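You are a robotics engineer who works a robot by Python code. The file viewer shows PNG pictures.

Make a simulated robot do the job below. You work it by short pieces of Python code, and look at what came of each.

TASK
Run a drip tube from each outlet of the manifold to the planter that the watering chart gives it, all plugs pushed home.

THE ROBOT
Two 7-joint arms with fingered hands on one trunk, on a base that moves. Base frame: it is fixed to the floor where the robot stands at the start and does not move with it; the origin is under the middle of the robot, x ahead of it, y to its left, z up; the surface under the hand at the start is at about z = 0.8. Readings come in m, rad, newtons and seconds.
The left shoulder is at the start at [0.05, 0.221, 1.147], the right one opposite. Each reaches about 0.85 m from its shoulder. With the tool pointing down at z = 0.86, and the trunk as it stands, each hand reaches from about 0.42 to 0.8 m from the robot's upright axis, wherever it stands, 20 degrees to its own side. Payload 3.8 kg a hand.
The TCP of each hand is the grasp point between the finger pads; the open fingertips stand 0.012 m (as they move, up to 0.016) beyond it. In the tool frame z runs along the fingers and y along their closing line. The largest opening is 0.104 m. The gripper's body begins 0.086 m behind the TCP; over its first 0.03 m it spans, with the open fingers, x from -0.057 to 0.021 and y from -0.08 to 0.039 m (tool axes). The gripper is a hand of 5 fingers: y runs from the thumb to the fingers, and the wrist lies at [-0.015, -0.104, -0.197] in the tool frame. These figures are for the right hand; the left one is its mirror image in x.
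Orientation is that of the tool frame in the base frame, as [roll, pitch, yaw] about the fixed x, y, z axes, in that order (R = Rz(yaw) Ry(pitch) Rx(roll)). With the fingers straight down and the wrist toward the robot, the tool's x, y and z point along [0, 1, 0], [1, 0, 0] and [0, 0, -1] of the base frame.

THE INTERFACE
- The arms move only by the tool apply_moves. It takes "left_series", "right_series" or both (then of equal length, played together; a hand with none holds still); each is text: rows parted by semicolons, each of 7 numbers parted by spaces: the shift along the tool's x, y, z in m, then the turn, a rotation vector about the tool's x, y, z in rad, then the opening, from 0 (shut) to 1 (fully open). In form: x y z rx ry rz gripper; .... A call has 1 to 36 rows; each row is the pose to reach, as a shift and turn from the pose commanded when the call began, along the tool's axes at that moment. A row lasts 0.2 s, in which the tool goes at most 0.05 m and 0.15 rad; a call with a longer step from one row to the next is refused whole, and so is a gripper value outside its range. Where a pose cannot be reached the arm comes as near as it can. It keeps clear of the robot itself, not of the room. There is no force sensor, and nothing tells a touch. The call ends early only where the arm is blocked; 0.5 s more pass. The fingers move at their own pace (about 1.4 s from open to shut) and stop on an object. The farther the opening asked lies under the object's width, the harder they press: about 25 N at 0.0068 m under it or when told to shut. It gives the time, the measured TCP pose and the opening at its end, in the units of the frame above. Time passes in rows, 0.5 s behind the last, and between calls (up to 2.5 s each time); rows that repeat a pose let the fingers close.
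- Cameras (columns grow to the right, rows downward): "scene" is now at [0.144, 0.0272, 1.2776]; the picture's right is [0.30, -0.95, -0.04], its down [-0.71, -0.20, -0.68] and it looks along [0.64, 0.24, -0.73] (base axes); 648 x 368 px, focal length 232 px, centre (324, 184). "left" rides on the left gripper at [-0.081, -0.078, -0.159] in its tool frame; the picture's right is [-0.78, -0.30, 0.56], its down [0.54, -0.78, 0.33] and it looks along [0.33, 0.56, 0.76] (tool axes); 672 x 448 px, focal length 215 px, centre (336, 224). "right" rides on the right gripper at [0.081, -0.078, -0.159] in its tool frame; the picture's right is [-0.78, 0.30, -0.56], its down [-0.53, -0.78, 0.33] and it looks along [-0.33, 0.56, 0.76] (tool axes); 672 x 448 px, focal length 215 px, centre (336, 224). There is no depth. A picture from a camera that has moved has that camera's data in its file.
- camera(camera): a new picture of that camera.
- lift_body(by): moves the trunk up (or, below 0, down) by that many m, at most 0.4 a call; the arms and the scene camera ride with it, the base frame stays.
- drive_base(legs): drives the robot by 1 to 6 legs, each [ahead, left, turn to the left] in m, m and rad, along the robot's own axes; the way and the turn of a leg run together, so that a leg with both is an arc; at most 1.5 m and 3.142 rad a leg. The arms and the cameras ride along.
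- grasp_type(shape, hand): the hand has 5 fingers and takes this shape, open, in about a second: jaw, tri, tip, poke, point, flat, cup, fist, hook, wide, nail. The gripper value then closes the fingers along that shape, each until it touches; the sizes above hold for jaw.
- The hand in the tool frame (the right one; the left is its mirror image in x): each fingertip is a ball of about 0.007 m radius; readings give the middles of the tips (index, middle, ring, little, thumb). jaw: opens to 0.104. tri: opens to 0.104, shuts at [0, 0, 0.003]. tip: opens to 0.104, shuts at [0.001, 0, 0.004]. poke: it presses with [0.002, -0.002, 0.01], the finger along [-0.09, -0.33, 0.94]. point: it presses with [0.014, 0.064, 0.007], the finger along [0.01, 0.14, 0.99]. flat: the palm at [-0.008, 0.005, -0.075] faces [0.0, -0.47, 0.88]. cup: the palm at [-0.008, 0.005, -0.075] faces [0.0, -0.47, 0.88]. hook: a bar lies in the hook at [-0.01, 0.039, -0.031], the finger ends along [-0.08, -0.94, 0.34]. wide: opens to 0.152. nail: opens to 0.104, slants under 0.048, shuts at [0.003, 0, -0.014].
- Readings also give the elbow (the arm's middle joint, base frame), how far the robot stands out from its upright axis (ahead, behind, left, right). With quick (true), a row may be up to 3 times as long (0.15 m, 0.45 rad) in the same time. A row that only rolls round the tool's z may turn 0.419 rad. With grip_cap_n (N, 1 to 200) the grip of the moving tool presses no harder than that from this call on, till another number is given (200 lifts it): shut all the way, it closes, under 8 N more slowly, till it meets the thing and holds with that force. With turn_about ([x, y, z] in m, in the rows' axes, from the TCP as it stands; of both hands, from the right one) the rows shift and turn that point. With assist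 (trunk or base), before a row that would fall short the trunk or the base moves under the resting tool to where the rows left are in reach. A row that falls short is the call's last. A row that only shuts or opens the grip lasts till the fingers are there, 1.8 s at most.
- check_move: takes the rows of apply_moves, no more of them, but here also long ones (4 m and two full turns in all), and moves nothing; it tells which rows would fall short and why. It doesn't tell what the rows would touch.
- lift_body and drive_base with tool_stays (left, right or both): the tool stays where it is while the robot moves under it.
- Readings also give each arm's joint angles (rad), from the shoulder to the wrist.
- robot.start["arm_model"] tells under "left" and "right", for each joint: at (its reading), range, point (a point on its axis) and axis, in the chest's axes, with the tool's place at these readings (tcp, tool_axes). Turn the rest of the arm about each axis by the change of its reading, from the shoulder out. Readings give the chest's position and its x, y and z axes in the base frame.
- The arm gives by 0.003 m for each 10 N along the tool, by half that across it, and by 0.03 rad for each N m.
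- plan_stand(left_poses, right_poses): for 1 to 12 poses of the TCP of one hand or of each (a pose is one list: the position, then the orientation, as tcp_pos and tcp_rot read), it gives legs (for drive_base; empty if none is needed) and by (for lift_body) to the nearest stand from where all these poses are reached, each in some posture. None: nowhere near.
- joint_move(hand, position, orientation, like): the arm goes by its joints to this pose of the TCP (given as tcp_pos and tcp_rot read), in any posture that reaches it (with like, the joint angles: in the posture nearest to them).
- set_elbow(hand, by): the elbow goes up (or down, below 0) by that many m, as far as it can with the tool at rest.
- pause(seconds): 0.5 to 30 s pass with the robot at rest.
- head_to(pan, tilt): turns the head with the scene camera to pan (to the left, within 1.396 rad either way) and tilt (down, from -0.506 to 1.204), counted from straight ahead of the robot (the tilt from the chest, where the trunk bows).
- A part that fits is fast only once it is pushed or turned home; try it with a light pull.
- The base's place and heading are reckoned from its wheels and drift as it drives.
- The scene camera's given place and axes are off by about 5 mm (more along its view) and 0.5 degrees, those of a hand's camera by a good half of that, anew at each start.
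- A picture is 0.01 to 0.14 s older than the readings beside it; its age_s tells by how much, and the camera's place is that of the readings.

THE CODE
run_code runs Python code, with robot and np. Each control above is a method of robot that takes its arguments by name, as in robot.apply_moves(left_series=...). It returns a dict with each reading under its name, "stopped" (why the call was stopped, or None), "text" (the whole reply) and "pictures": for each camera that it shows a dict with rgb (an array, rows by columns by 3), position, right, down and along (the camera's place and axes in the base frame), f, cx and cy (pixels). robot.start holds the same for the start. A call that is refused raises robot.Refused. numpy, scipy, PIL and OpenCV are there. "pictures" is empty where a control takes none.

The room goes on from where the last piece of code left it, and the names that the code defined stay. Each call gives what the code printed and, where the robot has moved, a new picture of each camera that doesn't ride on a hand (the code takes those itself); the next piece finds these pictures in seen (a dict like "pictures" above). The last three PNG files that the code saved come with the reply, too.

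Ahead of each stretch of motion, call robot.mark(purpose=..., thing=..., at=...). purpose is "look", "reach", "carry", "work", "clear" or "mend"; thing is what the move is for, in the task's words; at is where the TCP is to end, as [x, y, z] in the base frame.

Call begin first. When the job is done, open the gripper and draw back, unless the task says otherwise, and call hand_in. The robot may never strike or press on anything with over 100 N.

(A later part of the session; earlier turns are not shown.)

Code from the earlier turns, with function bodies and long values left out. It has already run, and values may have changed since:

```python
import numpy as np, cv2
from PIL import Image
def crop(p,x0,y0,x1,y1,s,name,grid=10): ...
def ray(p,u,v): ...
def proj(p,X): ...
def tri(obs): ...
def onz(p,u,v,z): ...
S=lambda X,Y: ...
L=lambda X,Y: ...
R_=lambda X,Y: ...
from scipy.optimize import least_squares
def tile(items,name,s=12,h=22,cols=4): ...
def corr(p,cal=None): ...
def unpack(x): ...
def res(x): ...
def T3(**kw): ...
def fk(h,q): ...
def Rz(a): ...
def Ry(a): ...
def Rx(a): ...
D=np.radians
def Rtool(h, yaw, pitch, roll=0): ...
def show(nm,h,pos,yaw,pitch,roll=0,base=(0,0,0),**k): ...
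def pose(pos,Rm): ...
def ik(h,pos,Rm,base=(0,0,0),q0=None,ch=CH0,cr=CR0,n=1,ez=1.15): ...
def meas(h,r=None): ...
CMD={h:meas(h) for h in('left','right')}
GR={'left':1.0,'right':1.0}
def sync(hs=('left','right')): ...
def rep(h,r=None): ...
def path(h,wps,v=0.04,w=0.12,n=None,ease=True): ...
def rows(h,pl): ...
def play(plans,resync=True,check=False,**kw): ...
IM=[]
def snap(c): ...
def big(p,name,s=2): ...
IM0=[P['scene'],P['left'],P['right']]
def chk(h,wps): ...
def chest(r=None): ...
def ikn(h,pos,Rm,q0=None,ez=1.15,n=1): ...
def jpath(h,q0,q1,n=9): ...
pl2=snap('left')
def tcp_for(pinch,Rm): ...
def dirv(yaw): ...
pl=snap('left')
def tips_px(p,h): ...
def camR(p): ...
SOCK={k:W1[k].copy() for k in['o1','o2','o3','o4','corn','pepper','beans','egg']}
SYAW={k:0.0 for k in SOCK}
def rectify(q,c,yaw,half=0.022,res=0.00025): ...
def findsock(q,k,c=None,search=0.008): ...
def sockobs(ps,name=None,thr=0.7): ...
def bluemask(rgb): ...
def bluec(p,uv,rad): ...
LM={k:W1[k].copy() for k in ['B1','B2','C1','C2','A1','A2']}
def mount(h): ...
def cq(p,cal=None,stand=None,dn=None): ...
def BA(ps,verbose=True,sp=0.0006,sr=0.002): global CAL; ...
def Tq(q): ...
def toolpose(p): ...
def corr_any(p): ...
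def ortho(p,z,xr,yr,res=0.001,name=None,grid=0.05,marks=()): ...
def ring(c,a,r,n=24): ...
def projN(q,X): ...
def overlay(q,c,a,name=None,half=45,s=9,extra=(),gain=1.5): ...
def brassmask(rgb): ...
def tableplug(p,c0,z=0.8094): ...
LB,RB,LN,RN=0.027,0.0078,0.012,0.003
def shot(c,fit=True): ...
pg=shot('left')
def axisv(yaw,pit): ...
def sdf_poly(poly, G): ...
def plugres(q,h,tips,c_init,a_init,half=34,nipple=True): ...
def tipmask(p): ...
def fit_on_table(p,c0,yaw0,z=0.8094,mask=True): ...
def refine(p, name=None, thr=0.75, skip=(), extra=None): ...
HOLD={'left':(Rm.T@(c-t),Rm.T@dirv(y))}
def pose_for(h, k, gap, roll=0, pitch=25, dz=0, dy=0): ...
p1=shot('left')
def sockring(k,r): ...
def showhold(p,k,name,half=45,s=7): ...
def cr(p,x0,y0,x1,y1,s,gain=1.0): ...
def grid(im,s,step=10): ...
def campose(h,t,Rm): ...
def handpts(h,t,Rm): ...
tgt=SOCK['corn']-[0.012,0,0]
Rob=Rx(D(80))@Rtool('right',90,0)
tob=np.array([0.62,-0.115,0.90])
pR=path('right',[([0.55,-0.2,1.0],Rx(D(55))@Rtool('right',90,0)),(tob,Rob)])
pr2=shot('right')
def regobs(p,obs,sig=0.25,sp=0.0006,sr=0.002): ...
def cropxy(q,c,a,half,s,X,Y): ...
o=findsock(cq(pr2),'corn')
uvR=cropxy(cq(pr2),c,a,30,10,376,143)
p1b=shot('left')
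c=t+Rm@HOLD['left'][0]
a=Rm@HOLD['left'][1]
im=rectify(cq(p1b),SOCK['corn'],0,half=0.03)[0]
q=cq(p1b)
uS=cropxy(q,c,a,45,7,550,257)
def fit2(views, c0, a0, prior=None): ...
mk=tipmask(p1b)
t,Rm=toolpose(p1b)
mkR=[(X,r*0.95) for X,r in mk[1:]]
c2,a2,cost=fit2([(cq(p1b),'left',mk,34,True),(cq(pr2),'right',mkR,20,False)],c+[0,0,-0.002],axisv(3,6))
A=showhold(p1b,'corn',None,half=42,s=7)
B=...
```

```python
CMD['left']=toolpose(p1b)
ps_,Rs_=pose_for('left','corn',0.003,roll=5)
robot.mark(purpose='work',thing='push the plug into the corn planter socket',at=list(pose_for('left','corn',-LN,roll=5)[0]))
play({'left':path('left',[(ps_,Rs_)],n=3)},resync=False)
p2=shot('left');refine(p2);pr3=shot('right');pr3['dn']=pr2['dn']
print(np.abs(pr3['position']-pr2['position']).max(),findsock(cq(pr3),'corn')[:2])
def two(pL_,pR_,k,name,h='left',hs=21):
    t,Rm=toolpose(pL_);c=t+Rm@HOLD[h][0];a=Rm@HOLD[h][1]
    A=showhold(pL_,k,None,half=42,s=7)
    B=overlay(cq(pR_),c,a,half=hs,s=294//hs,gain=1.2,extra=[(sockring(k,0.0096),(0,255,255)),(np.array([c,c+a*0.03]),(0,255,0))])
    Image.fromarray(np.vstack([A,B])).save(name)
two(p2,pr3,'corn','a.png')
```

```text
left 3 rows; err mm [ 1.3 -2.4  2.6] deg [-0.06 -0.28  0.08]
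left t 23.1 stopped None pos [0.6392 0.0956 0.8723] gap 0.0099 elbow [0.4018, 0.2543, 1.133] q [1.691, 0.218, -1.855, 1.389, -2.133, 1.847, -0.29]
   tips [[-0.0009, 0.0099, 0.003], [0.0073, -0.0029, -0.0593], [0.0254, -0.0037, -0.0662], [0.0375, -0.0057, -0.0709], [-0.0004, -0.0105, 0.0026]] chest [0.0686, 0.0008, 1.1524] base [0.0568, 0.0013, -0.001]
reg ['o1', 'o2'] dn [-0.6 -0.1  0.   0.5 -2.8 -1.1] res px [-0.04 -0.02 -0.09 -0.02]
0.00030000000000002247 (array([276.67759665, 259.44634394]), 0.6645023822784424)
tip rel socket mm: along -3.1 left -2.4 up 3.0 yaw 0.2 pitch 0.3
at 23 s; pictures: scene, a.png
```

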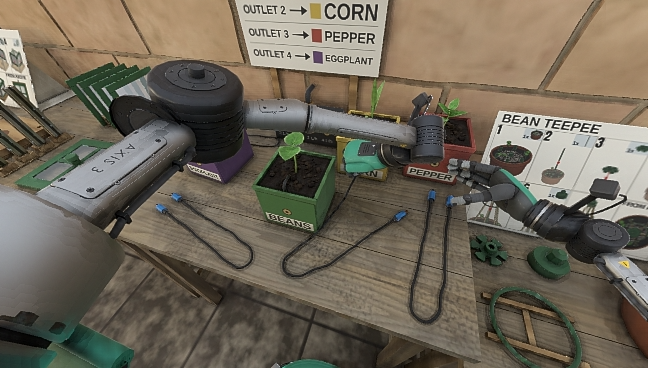

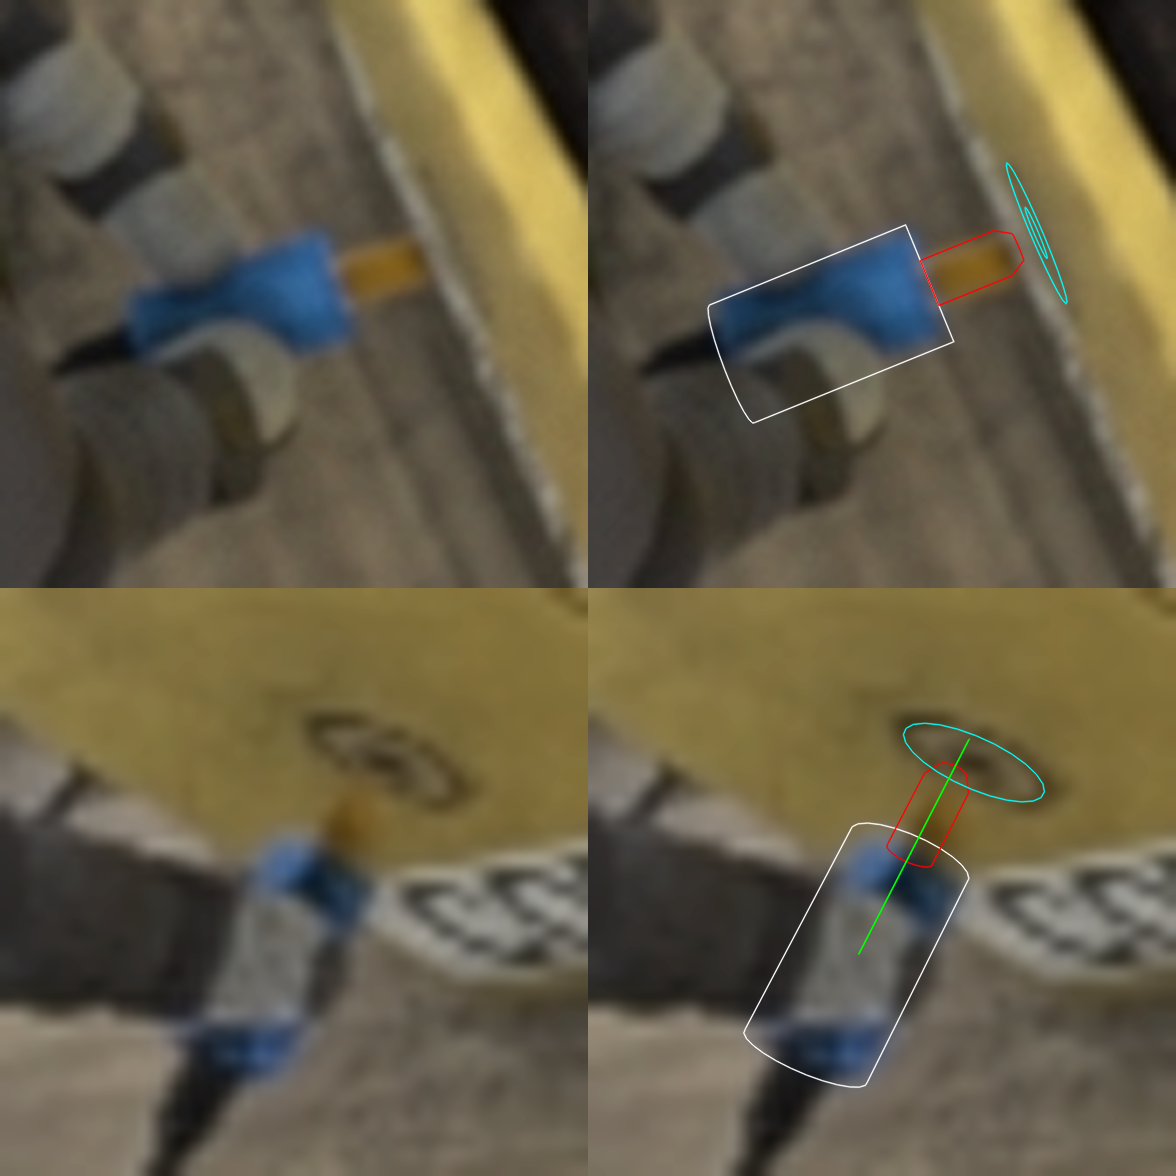

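```python
ZT=0.801
def boxes():
    Bx=[]
    for k in['corn','pepper','beans','egg']:
        c=SOCK[k]+dirv(SYAW[k])*0.0675
        Bx.append((np.array([c[0],c[1],0.856]),np.array([0.0675,0.0675,0.056]),SYAW[k]))
        for dx,dy,hx,hy in[(-.066,0,.0045,.0705),(.066,0,.0045,.0705),(0,.066,.0705,.0045),(0,-.066,.0705,.0045)]:
            Bx.append((np.array([c[0],c[1],0.9176])+Rz(D(SYAW[k]))@[dx,dy,0],np.array([hx,hy,0.007]),SYAW[k]))
    m=(SOCK['o1']+SOCK['o4'])/2;Bx.append((np.array([m[0]+0.038,m[1],0.8505]),np.array([0.038,0.108,0.0505]),0))
    return Bx
def cast(o,d):
    t=np.where(d[:,2]<-1e-3,(ZT-o[2])/np.minimum(d[:,2],-1e-3),np.inf);X=o+d*np.minimum(t,9)[:,None]
    t[(X[:,0]<0.32)|(X[:,0]>0.85)|(X[:,1]<-0.17)|(X[:,1]>0.78)]=np.inf
    for c,hf,yw in boxes():
        Rb=Rz(D(yw));oo=(o-c)@Rb;dd=d@Rb;dd=np.where(abs(dd)<1e-9,1e-9,dd)
        t1=(-hf-oo)/dd;t2=(hf-oo)/dd;tn=np.minimum(t1,t2).max(1);tf=np.maximum(t1,t2).min(1)
        t=np.where((tn<tf)&(tn>0)&(tn<t),tn,t)
    return t
def selfmask(cam,shape):
    m=np.ones(shape,'u1')
    if cam!='scene':
        pg_=np.array([[0,280],[110,275],[205,200],[260,178],[300,190],[350,225],[385,245],[385,290],[380,365],[290,360],[230,370],[190,447],[0,447]])
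        if cam=='right':pg_[:,0]=671-pg_[:,0]
        cv2.fillPoly(m,[pg_],0)
    return m
def rays(q):
    H,Wd=q['rgb'].shape[:2];yy,xx=np.mgrid[:H,:Wd]
    d=q['along']+((xx.ravel()+.5-q['cx'])/q['f'])[:,None]*q['right']+((yy.ravel()+.5-q['cy'])/q['f'])[:,None]*q['down']
    return d/np.linalg.norm(d,axis=1,keepdims=True)
def prep(g):
    g=np.log(g.astype('f4')+8);g=cv2.GaussianBlur(g,(0,0),0.8)-cv2.GaussianBlur(g,(0,0),5);return np.clip(128+g*450,0,255).astype('u1')
def matches(p,ref,dn=None,maxd=0.5):
    q=cq(p,dn=dn);r=cq(ref);H,Wd=p['rgb'].shape[:2];d=rays(q);t=cast(q['position'],d);ok=t<maxd
    X=q['position']+d*np.where(ok,t,1)[:,None];uv=projN(r,X)
    dv=X-r['position'];dist=np.linalg.norm(dv,axis=1);vis=cast(r['position'],dv/dist[:,None])>dist-0.003
    mx=(uv[:,0]-.5).reshape(H,Wd).astype('f4');my=(uv[:,1]-.5).reshape(H,Wd).astype('f4')
    wp=cv2.remap(ref['rgb'],mx,my,cv2.INTER_CUBIC);m=cv2.remap(selfmask(ref['cam'],ref['rgb'].shape[:2]),mx,my,cv2.INTER_NEAREST)
    m=m*(ok&vis&(dv@r['along']>0.02)).reshape(H,Wd)*selfmask(p['cam'],(H,Wd));m=cv2.erode(m.astype('u1'),np.ones((13,13)),borderValue=0)
    a=prep(cv2.cvtColor(wp,cv2.COLOR_RGB2GRAY));b=prep(cv2.cvtColor(p['rgb'],cv2.COLOR_RGB2GRAY))
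    f0=cv2.goodFeaturesToTrack(a,400,0.01,8,mask=m,blockSize=7)
    if f0 is None:return np.zeros((0,3)),np.zeros((0,2))
    f1,st,er=cv2.calcOpticalFlowPyrLK(a,b,f0,None,winSize=(17,17),maxLevel=1);f0=f0[:,0];f1=f1[:,0];keep=[]
    for i in range(len(f0)):
        if not st[i] or np.linalg.norm(f1[i]-f0[i])>9:continue
        A=cv2.getRectSubPix(a,(15,15),tuple(map(float,f0[i]))).astype('f4');B=cv2.getRectSubPix(b,(15,15),tuple(map(float,f1[i]))).astype('f4')
        if A.std()>0 and B.std()>0 and np.corrcoef(A.ravel(),B.ravel())[0,1]>0.8:keep.append(i)
    idx=f0[keep].round().astype(int);return X.reshape(H,Wd,3)[idx[:,1],idx[:,0]],f1[keep]+.5
def register(p,refs,iters=2,socks=True,sp=0.002,sr=0.005):
    p.setdefault('dn',np.zeros(6))
    for it in range(iters):
        M=[matches(p,r) for r in refs];X=np.vstack([m[0] for m in M]);U=np.vstack([m[1] for m in M])
        so_={k:v for k,v in p['obs'].items() if k in SOCK} if socks else {}
        def f(d):
            q=cq(p,dn=d);return np.concatenate([((projN(q,X)-U)/0.4).ravel()]+[(proj(q,SOCK[k])-o)/0.2 for k,o in so_.items()]+[d/np.array([sp]*3+[sr]*3)])
        so=least_squares(f,p['dn'],x_scale=0.001,loss='cauchy');p['dn']=so.x
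    e=np.linalg.norm(projN(cq(p),X)-U,axis=1);print('register',[len(m[0]) for m in M],'med px %.2f'%np.median(e),'dn',(p['dn']*1000).round(1))
    return X,U,e
X,U,e=register(p2,[p1b]);two(p2,pr3,'corn','a.png')
for nm,refs in[('pl,pg',[pl,pg]),('pl2',[pl2,IM[3]])]:
    tmp=dict(p1b);tmp['obs']={};register(tmp,refs);print(nm,end=' ');showhold(tmp,'corn',None);print(proj(cq(tmp),SOCK['corn'])-uS)
im=p2['rgb'].copy()
for u,ee in zip(U,e):cv2.circle(im,(int(u[0]),int(u[1])),2,(0,255,0) if ee<0.6 else (255,0,0),-1)
Image.fromarray(im).save('b.png')
```

```text
register [300] med px 0.52 dn [-0.6 -2.2  2.   0.2 -3.5  4.4]
tip rel socket mm: along -2.7 left 0.2 up 2.6 yaw 0.0 pitch 0.0
register [70, 69] med px 0.91 dn [-0.1 -0.7 -0.4  0.6 -4.5  1.2]
pl,pg tip rel socket mm: along -11.3 left 3.7 up -2.8 yaw 6.0 pitch 3.4
[-0.55340301  0.21248979]
register [75, 86] med px 2.09 dn [ 2.2 -0.7  0.2 -3.2 -8.9  2.8]
pl2 tip rel socket mm: along -10.2 left 3.2 up -4.1 yaw 6.2 pitch 3.1
[-2.05307489 -0.61428306]
at 23 s; pictures: a.png, b.png
```

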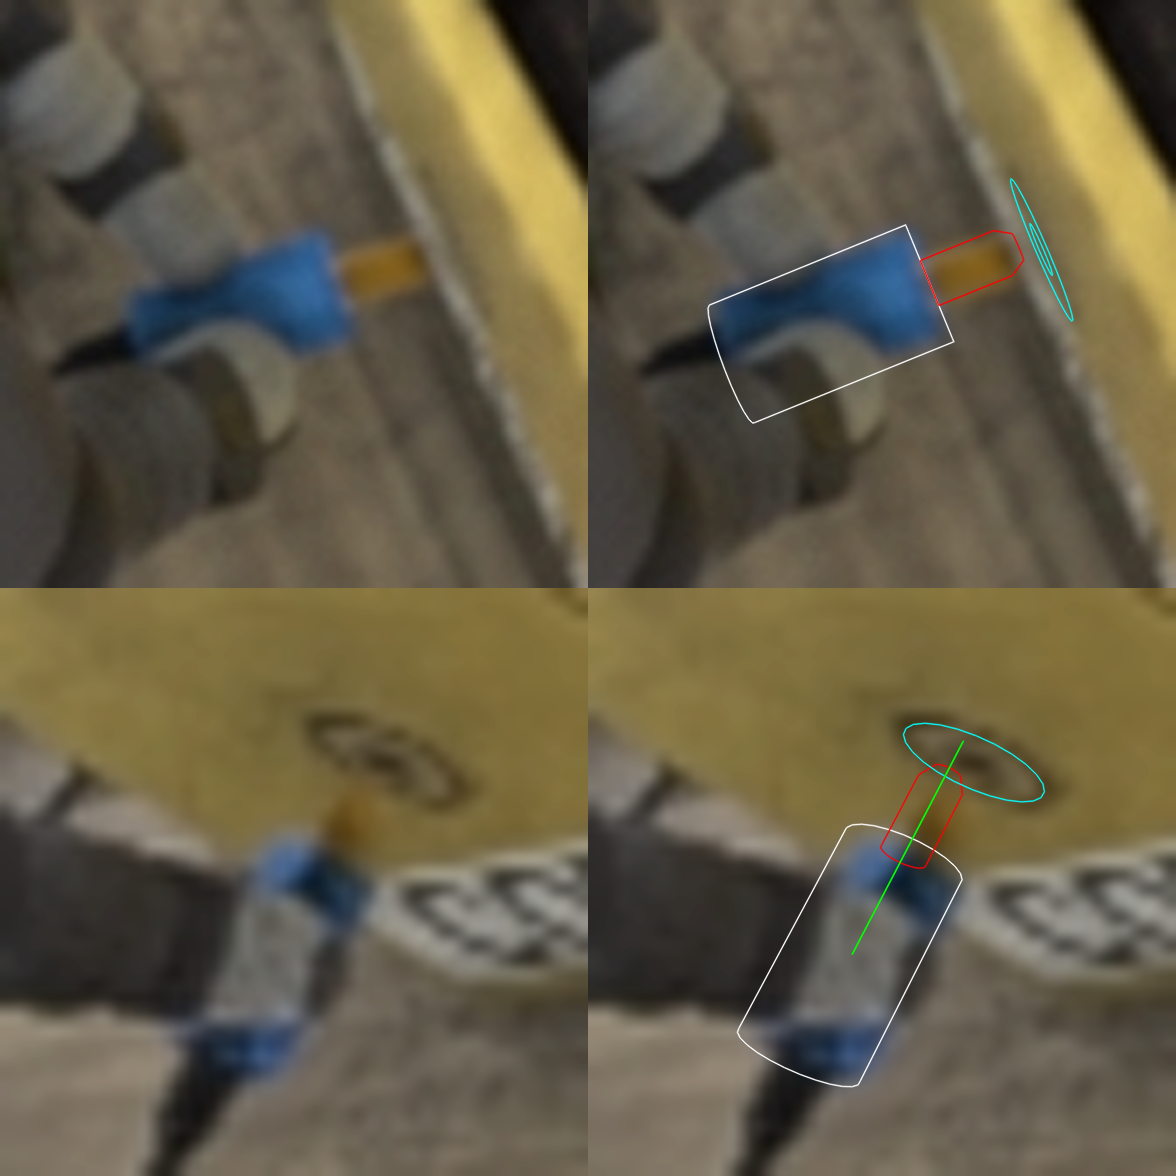

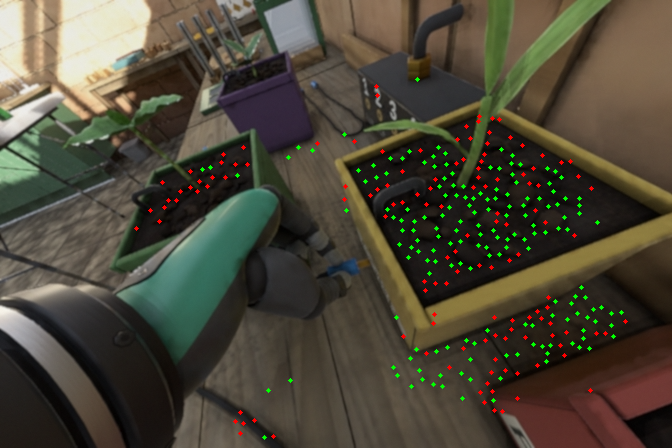

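```python
def refit(pL_,pR_,h='left'):
    mk=tipmask(pL_);t,Rm=toolpose(pL_);c=t+Rm@HOLD[h][0];a=Rm@HOLD[h][1]
    c2,a2,cost=fit2([(cq(pL_),h,mk,34,True),(cq(pR_),pR_['cam'],[(X,r*0.95) for X,r in mk[1:]],20,False)],c,a)
    HOLD[h]=(Rm.T@(c2-t),Rm.T@a2);print(HOLD[h],cost)
refit(p2,pr3);two(p2,pr3,'corn','a.png')
q=cq(p2);u=proj(q,SOCK['corn']);x0,y0=int(u[0])-20,int(u[1])-20
g=p2['rgb'][y0:y0+40,x0:x0+40].astype('f4')
# average of a few pictures, the blue share shows the brass ring against the yellow wall
g=np.mean([robot.camera(camera='left')['pictures']['left']['rgb'][y0:y0+40,x0:x0+40].astype('f4') for i in range(4)],0)
im=cv2.resize(np.clip((g-50)*4,0,255),None,fx=15,fy=15,interpolation=cv2.INTER_CUBIC).clip(0,255).astype('u1');im2=im.copy()
cv2.polylines(im2,[((projN(q,sockring('corn',0.0096))-[x0,y0])*15).astype('i4')],True,(0,255,255),1)
Image.fromarray(np.hstack([im,im2])).save('b.png')
```

```text
(array([-4.29934431e-05, -3.13340949e-03,  7.81677846e-03]), array([-0.92960821, -0.03245242,  0.36711772])) 19.296894503594956
tip rel socket mm: along -3.1 left 0.3 up 0.8 yaw -2.5 pitch 0.0
at 23 s; pictures: a.png, b.png
```

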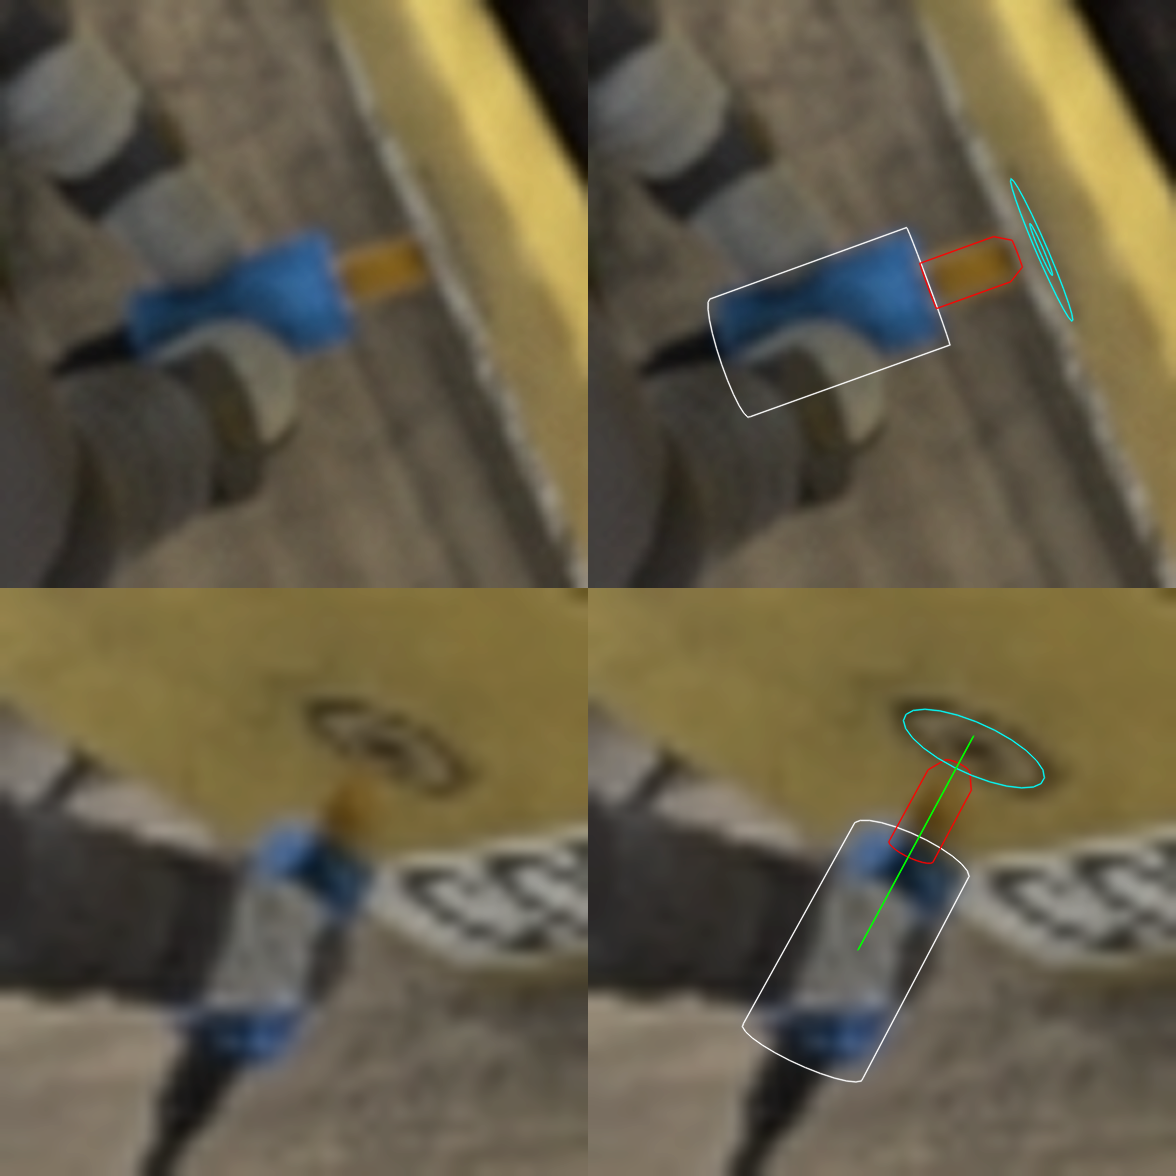

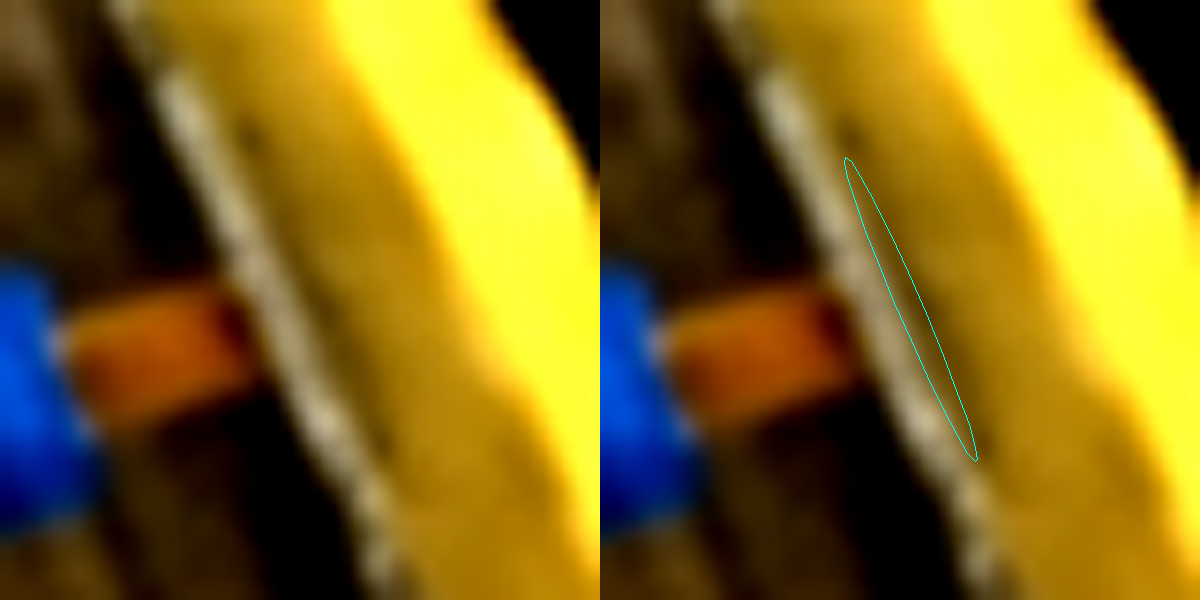

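```python
CMD['left']=toolpose(p2);t,Rm=CMD['left']
def tipof(h,tR=None):
    t,Rm=tR or CMD[h];return t+Rm@(HOLD[h][0]+HOLD[h][1]*(LB/2+LN))
def about(tR,pt,Rd,shift):
    t,Rm=tR;return pt+Rd@(t-pt)+np.array(shift),Rd@Rm
w0=about(CMD['left'],tipof('left'),Rz(D(1.5)),[0.002,0.0005,-0.0007])
pL=[(w0[0],w0[1],0.0)]+[(w0[0]+[dx,0,0],w0[1],0.0) for dx in(0.003,0.006,0.009)]
play({'left':pL},resync=False)
p3=shot('left');register(p3,[p2]);pr4=shot('right');pr4['dn']=pr2['dn'];two(p3,pr4,'corn','a.png')
```

```text
left 4 rows; err mm [-2.  -3.2 -1.4] deg [-0.08  0.23  0.17]
left t 24.6 stopped None pos [0.6471 0.0948 0.8701] gap 0.0092 elbow [0.4011, 0.2469, 1.1313] q [1.682, 0.188, -1.852, 1.314, -2.121, 1.841, -0.312]
   tips [[-0.0056, 0.0083, 0.0038], [0.0088, -0.0028, -0.0585], [0.0254, -0.0037, -0.0662], [0.0375, -0.0057, -0.0709], [0.0001, -0.01, 0.0017]] chest [0.0687, -0.0005, 1.1529] base [0.0567, 0.0013, -0.001]
register [352] med px 0.52 dn [ 0.7 -2.3  0.1 -1.9 -6.1  6.9]
tip rel socket mm: along 5.7 left 2.0 up -0.7 yaw -0.8 pitch -0.7
at 25 s; pictures: scene, a.png
```

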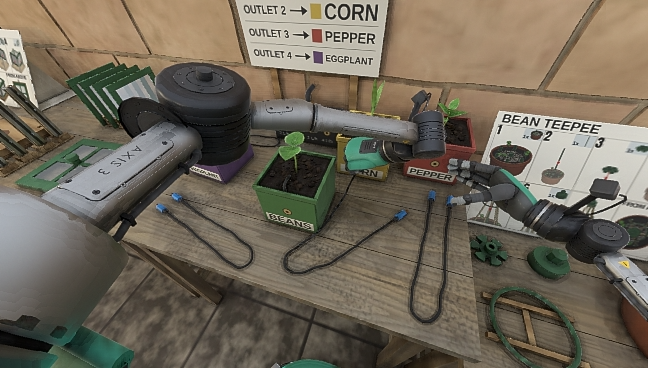

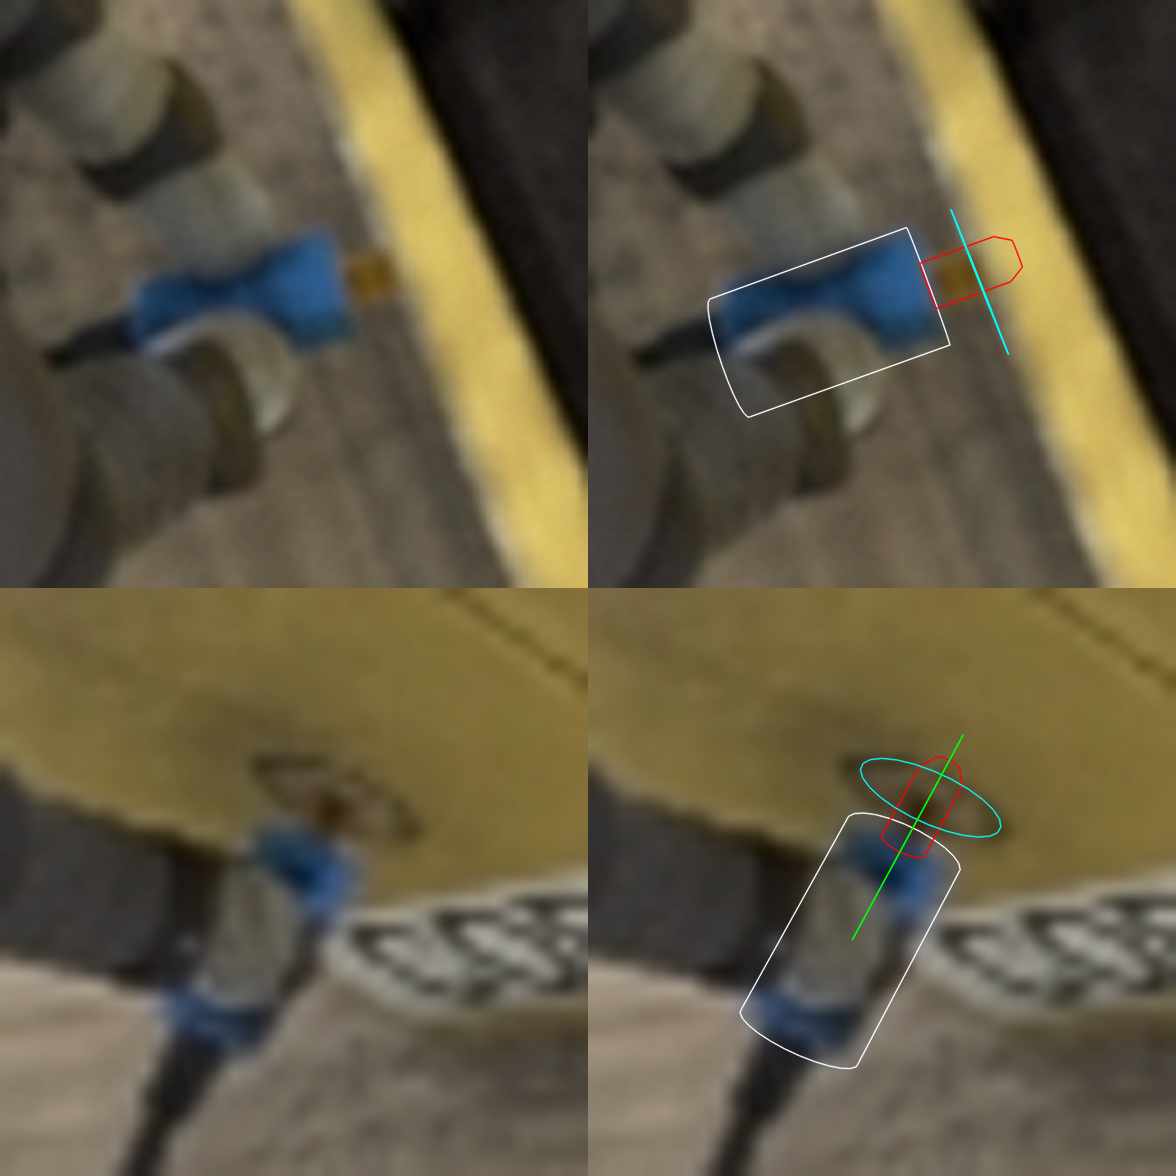

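```python
def refit_in(pL_,pR_,h='left',y0=0):
    mk=tipmask(pL_);t,Rm=toolpose(pL_);c=t+Rm@HOLD[h][0];a=Rz(D(y0))@Rm@HOLD[h][1]
    c2,a2,cost=fit2([(cq(pL_),h,mk,34,False),(cq(pR_),pR_['cam'],[(X,r*0.95) for X,r in mk[1:]],20,False)],c,a)
    HOLD[h]=(Rm.T@(c2-t),Rm.T@a2);print(HOLD[h],cost)
H_old=HOLD['left']
refit_in(p3,pr4,y0=-10);two(p3,pr4,'corn','a.png')
Image.fromarray(np.vstack([grid(cr(p2,295,225,385,300,8,1.7),8),grid(cr(p3,295,225,385,300,8,1.7),8)])).save('b.png')
print(toolpose(p3)[0],CMD['left'][0])
```

```text
(array([-2.78394661e-05, -2.53892470e-03,  6.57694288e-03]), array([-0.86809688,  0.04858175,  0.49401176])) 12.201300368865578
tip rel socket mm: along 4.9 left 4.9 up -2.9 yaw 4.5 pitch -8.4
[0.6469907  0.09920428 0.87103404] [0.6491024  0.09798595 0.87149891]
at 25 s; pictures: a.png, b.png
```

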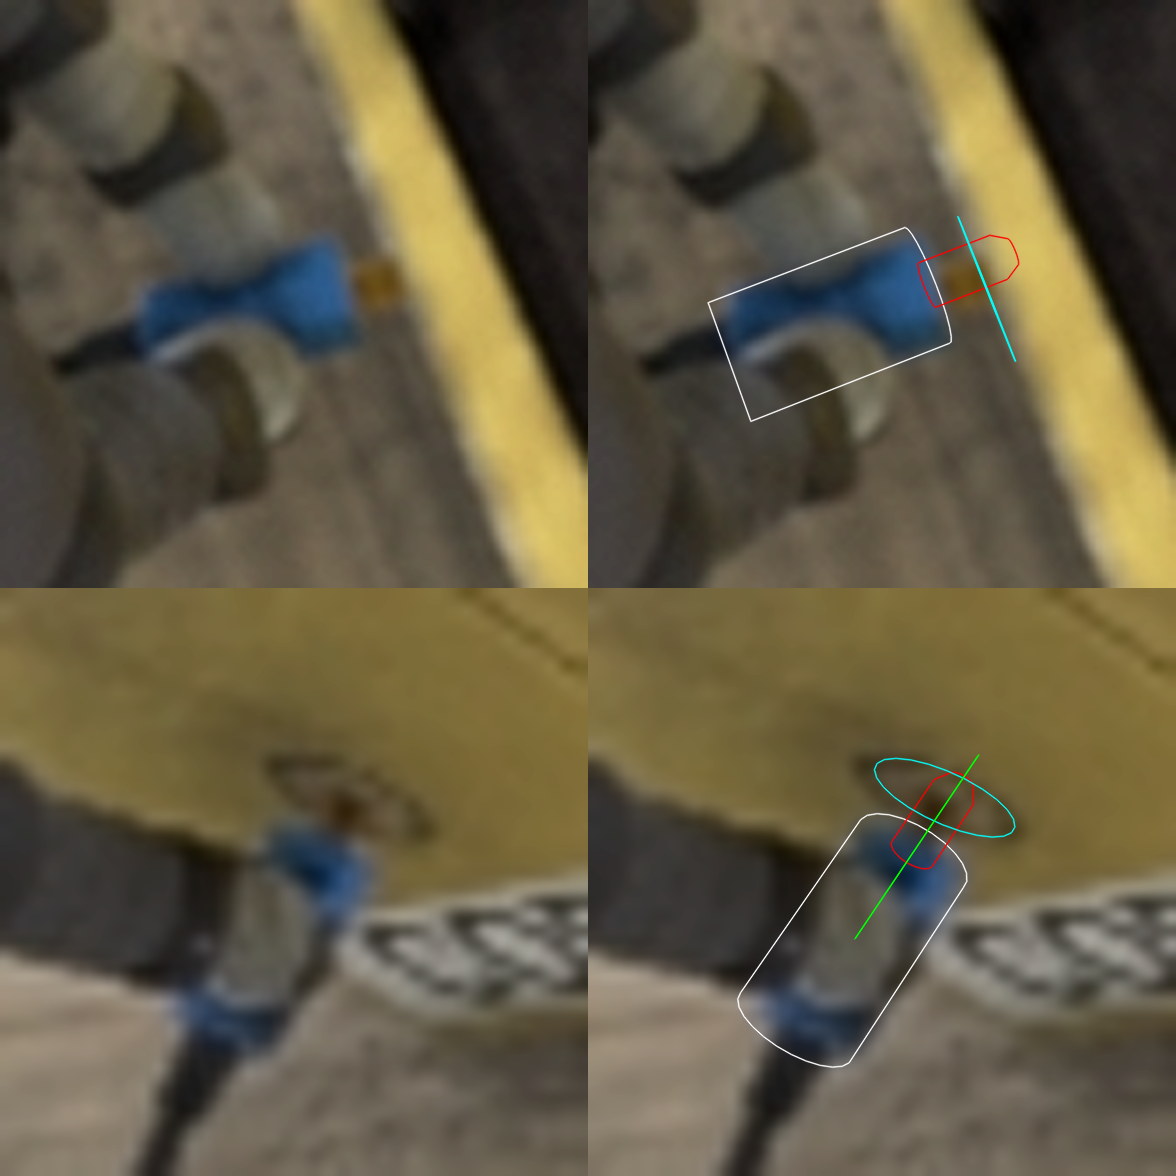

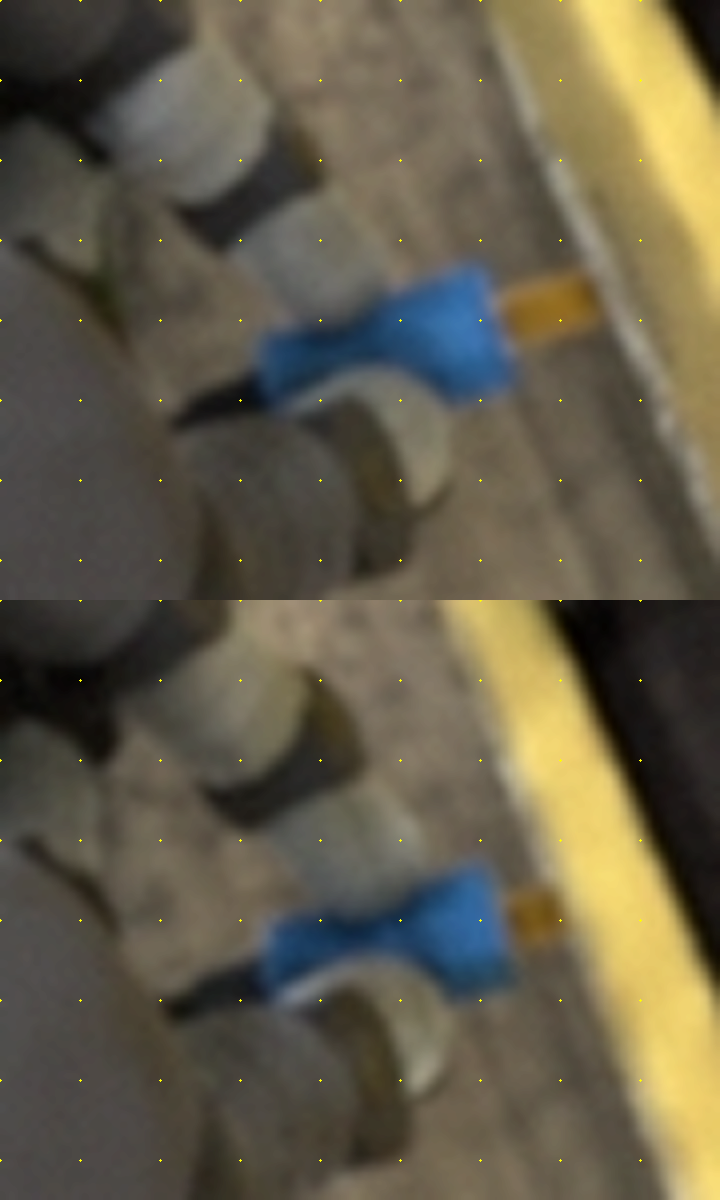

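```python
t,Rm=CMD['left']
pL=[(t+d,Rm,0.0) for d in np.array([[0.0005,-0.0008,-0.0018],[0.003,-0.0008,-0.002],[0.006,-0.0008,-0.002],[0.0085,-0.0008,-0.002]])]
play({'left':pL},resync=False)
p4=shot('left');register(p4,[p3]);pr5=shot('right');pr5['dn']=pr2['dn']
HOLD['left']=H_old;two(p4,pr5,'corn','a.png')
Image.fromarray(np.vstack([grid(cr(p3,295,225,385,300,8,1.7),8),grid(cr(p4,295,225,385,300,8,1.7),8)])).save('b.png')
```

```text
left 4 rows; err mm [-1.8 -2.9  1.1] deg [-0.19  0.17 -0.04]
left t 25.9 stopped None pos [0.6558 0.0943 0.8706] gap 0.004 elbow [0.4029, 0.2429, 1.1302] q [1.682, 0.166, -1.852, 1.265, -2.124, 1.827, -0.337]
   tips [[-0.0023, 0.0072, 0.0031], [0.0073, -0.0037, -0.0505], [0.0248, -0.0071, -0.0579], [0.035, -0.0075, -0.0645], [0.0014, -0.0067, 0.0022]] chest [0.0682, -0.0008, 1.1529] base [0.0567, 0.0013, -0.001]
register [344] med px 0.45 dn [ 2.1 -2.4  0.9 -3.  -6.8  8.2]
tip rel socket mm: along 14.3 left -0.9 up 0.2 yaw -1.0 pitch -0.8
at 26 s; pictures: scene, a.png, b.png
```

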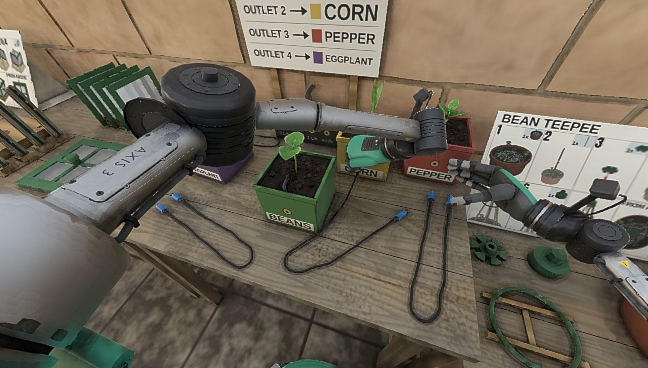

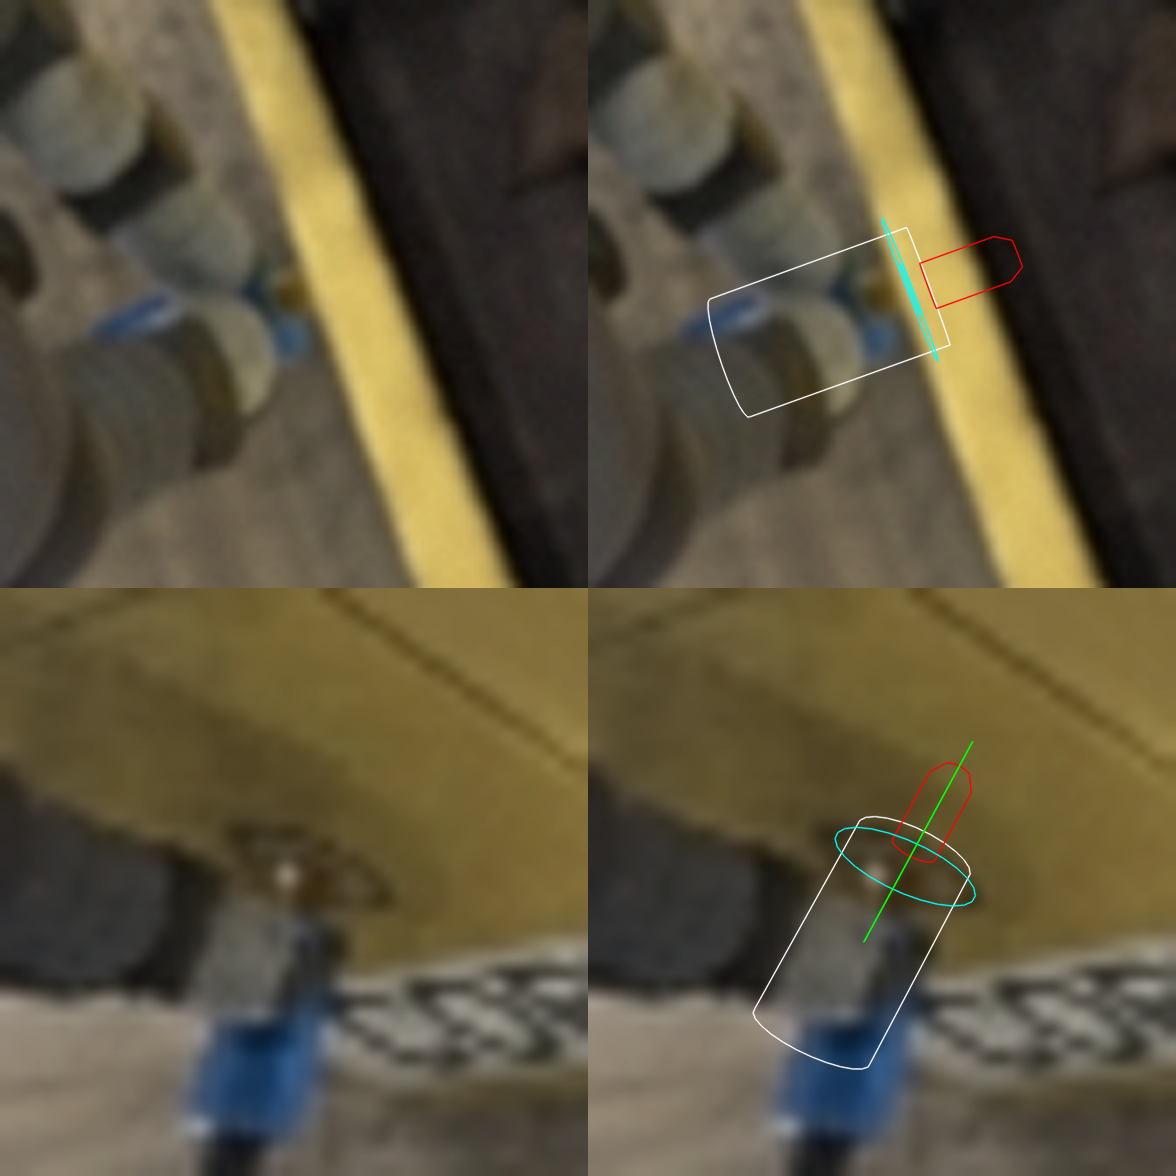

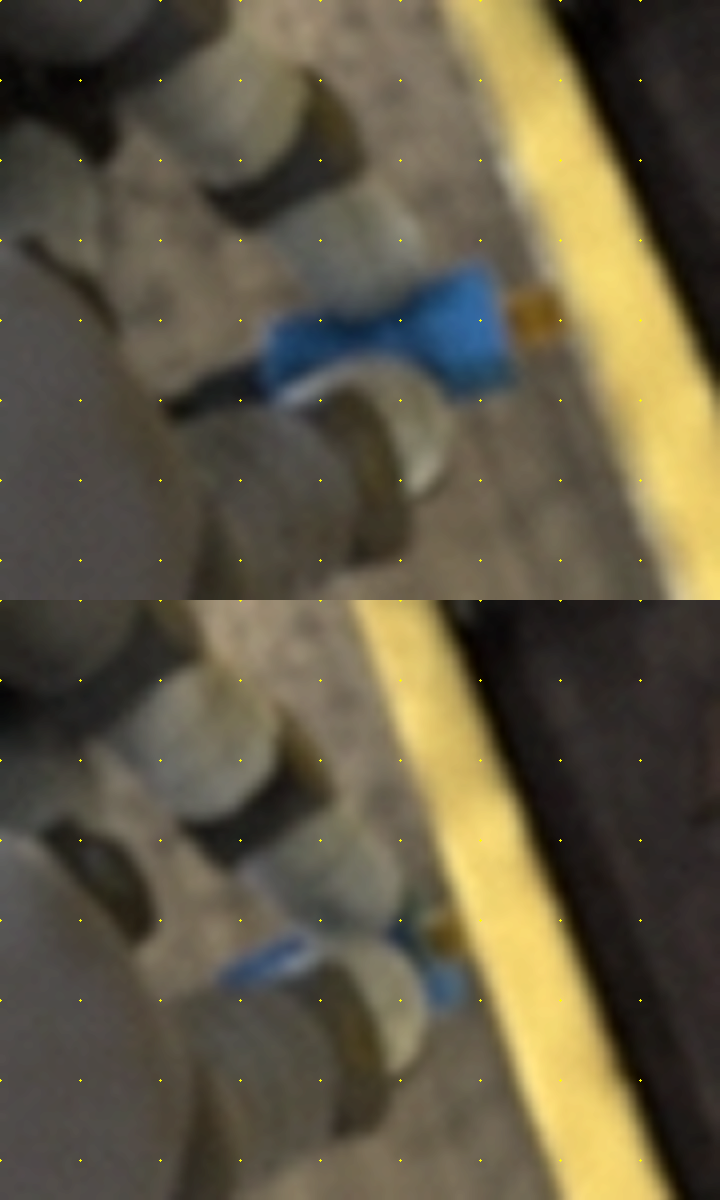

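```python
t,Rm=CMD['left']
robot.mark(purpose='mend',thing='grip the slipped plug at the corn socket anew',at=[0.643,0.097,0.858])
GR['left']=0.04
Rn=Ry(D(-12))@Rm
pL=[(t+[0,0,0.002],Rm,0.15),(t+[-0.004,0,0.004],Ry(D(-4))@Rm,0.28),(t+[-0.009,0,0.004],Ry(D(-8))@Rm,0.28),(t+[-0.013,0,0.004],Rn,0.28)]
play({'left':pL},resync=False)
p5=shot('left');register(p5,[p2,p1b]);pr6=shot('right');pr6['dn']=pr2['dn']
a0=axisv(0,16);c0=SOCK['corn']-a0*0.021
Image.fromarray(np.vstack([overlay(cq(p5),c0,a0,half=42,s=7,extra=[(sockring('corn',0.0096),(0,255,255))]),overlay(cq(pr6),c0,a0,half=21,s=14,gain=1.2,extra=[(sockring('corn',0.0096),(0,255,255))])])).save('a.png')
# table height from texture agreement between views
def ncc_z(pa,pb,xr,yr):
    out=[]
    for z in np.arange(0.794,0.8081,0.001):
        A,B=[cv2.cvtColor(ortho(p,z,xr,yr,res=0.001,grid=0),cv2.COLOR_RGB2GRAY).astype('f4') for p in(pa,pb)]
        A,B=[cv2.GaussianBlur(x,(0,0),1.5)-cv2.GaussianBlur(x,(0,0),6) for x in(A,B)]
        out.append((np.corrcoef(A.ravel(),B.ravel())[0,1],z))
    return np.round(max(out),3)
for pa,pb in[(pl,IM[1]),(pl,IM0[0]),(pl,IM0[2]),(IM0[0],IM0[2]),(pl,pl2),(pl,IM[0])]:
    print(ncc_z(pa,pb,(0.585,0.69),(-0.08,-0.02)),ncc_z(pa,pb,(0.5,0.61),(-0.075,-0.047)))
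```

```text
left 4 rows; err mm [-1.6 -3.  -0.8] deg [-0.25 -0.32 -0.07]
left t 27.2 stopped None pos [0.643  0.0942 0.8727] gap 0.0283 elbow [0.4021, 0.2599, 1.1286] q [1.684, 0.227, -1.902, 1.475, -2.255, 1.838, -0.075]
   tips [[-0.001, 0.0208, 0.0026], [0.0076, -0.0039, -0.0472], [0.0253, -0.0066, -0.0558], [0.037, -0.0081, -0.062], [0.0, -0.0224, 0.0026]] chest [0.0691, -0.0003, 1.1523] base [0.0568, 0.0013, -0.001]
register [259, 261] med px 0.80 dn [-2.4 -1.4  1.1  0.2 -0.5 -2.9]
[0.937 0.8  ] [0.948 0.802]
[0.845 0.801] [0.905 0.801]
[0.931 0.801] [0.939 0.802]
[0.845 0.801] [0.921 0.8  ]
[0.969 0.799] [0.974 0.8  ]
[0.485 0.796] [0.095 0.794]
at 27 s; pictures: scene, a.png
```

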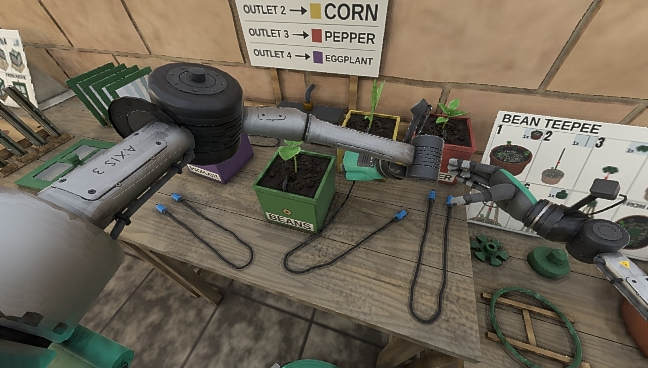

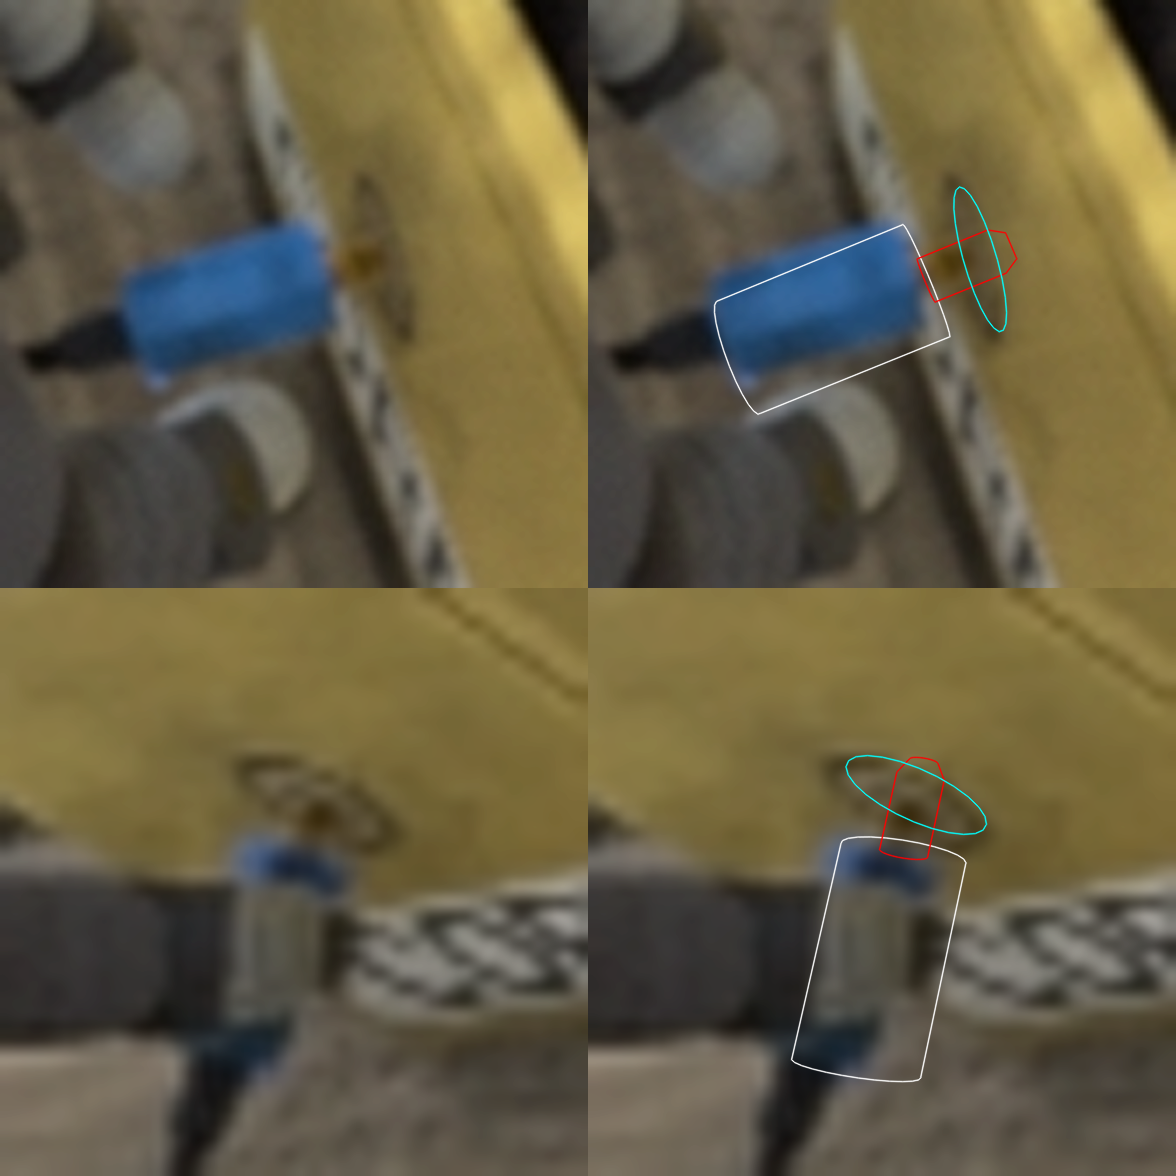

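```python
uR=cropxy(cq(pr6),c0,a0,21,14,316,805-588);uL=cropxy(cq(p5),c0,a0,42,7,385,258)
regobs(pr6,{'corn':uR});p5['obs']={'corn':uL};regobs(p5,{'corn':uL},sp=0.001,sr=0.003)
print(p5['obs'])
def fit_in_socket(views,k,d0=0.005,y0=0,p0=0):
    x=np.array([d0,y0,p0],float)
    def cm(x):
        a=axisv(SYAW[k]+x[1],x[2]);return SOCK[k]-a*(LN-x[0]+LB/2),a
    for it in range(2):
        fs=[plugres(q,h,mk,*cm(x),half=hf,nipple=False) for q,h,mk,hf in views]
        so=least_squares(lambda x:np.concatenate([f(*cm(x)) for f in fs]+[x[1:]/15]),x,x_scale=[.001,2,2]);x=so.x
    print('depth mm %.1f yaw %.1f pitch %.1f cost %.1f'%(x[0]*1000,x[1],x[2],so.cost));return (*cm(x),x[0])
mk=tipmask(p5)
c5,a5,d5=fit_in_socket([(cq(p5),'left',mk[1:],34),(cq(pr6),'right',mk[1:],20)],'corn')
t,Rm=toolpose(p5);tp=np.array(p5['st']['left_fingertips'])
ex=[(sockring('corn',0.0096),(0,255,255))]
Image.fromarray(np.vstack([overlay(cq(p5),c5,a5,half=42,s=7,extra=ex+[(ring(t+Rm@tp[i],cq(p5)['along'],0.007),(0,255,0)) for i in(0,4)]),overlay(cq(pr6),c5,a5,half=21,s=14,gain=1.2,extra=ex+[(ring(t+Rm@tp[i],cq(pr6)['along'],0.007),(0,255,0)) for i in(0,4)])])).save('a.png')
print(c5,'tips',t+Rm@tp[0],t+Rm@tp[4])
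```

```text
dn [ 0.  -0.1  0.   0.5  0.1  0.1] res [ 0.  -0.1]
dn [-1.4 -1.3  0.3  1.7 -1.7  0.1] res [-0.2 -0.2]
{'corn': array([367.        , 265.85714286])}
depth mm 4.4 yaw -4.7 pitch 9.4 cost 13.7
[0.64893021 0.09601713 0.86043184] tips [0.64405919 0.11742655 0.87372605] [0.64462492 0.07439286 0.86985031]
at 27 s; pictures: a.png
```

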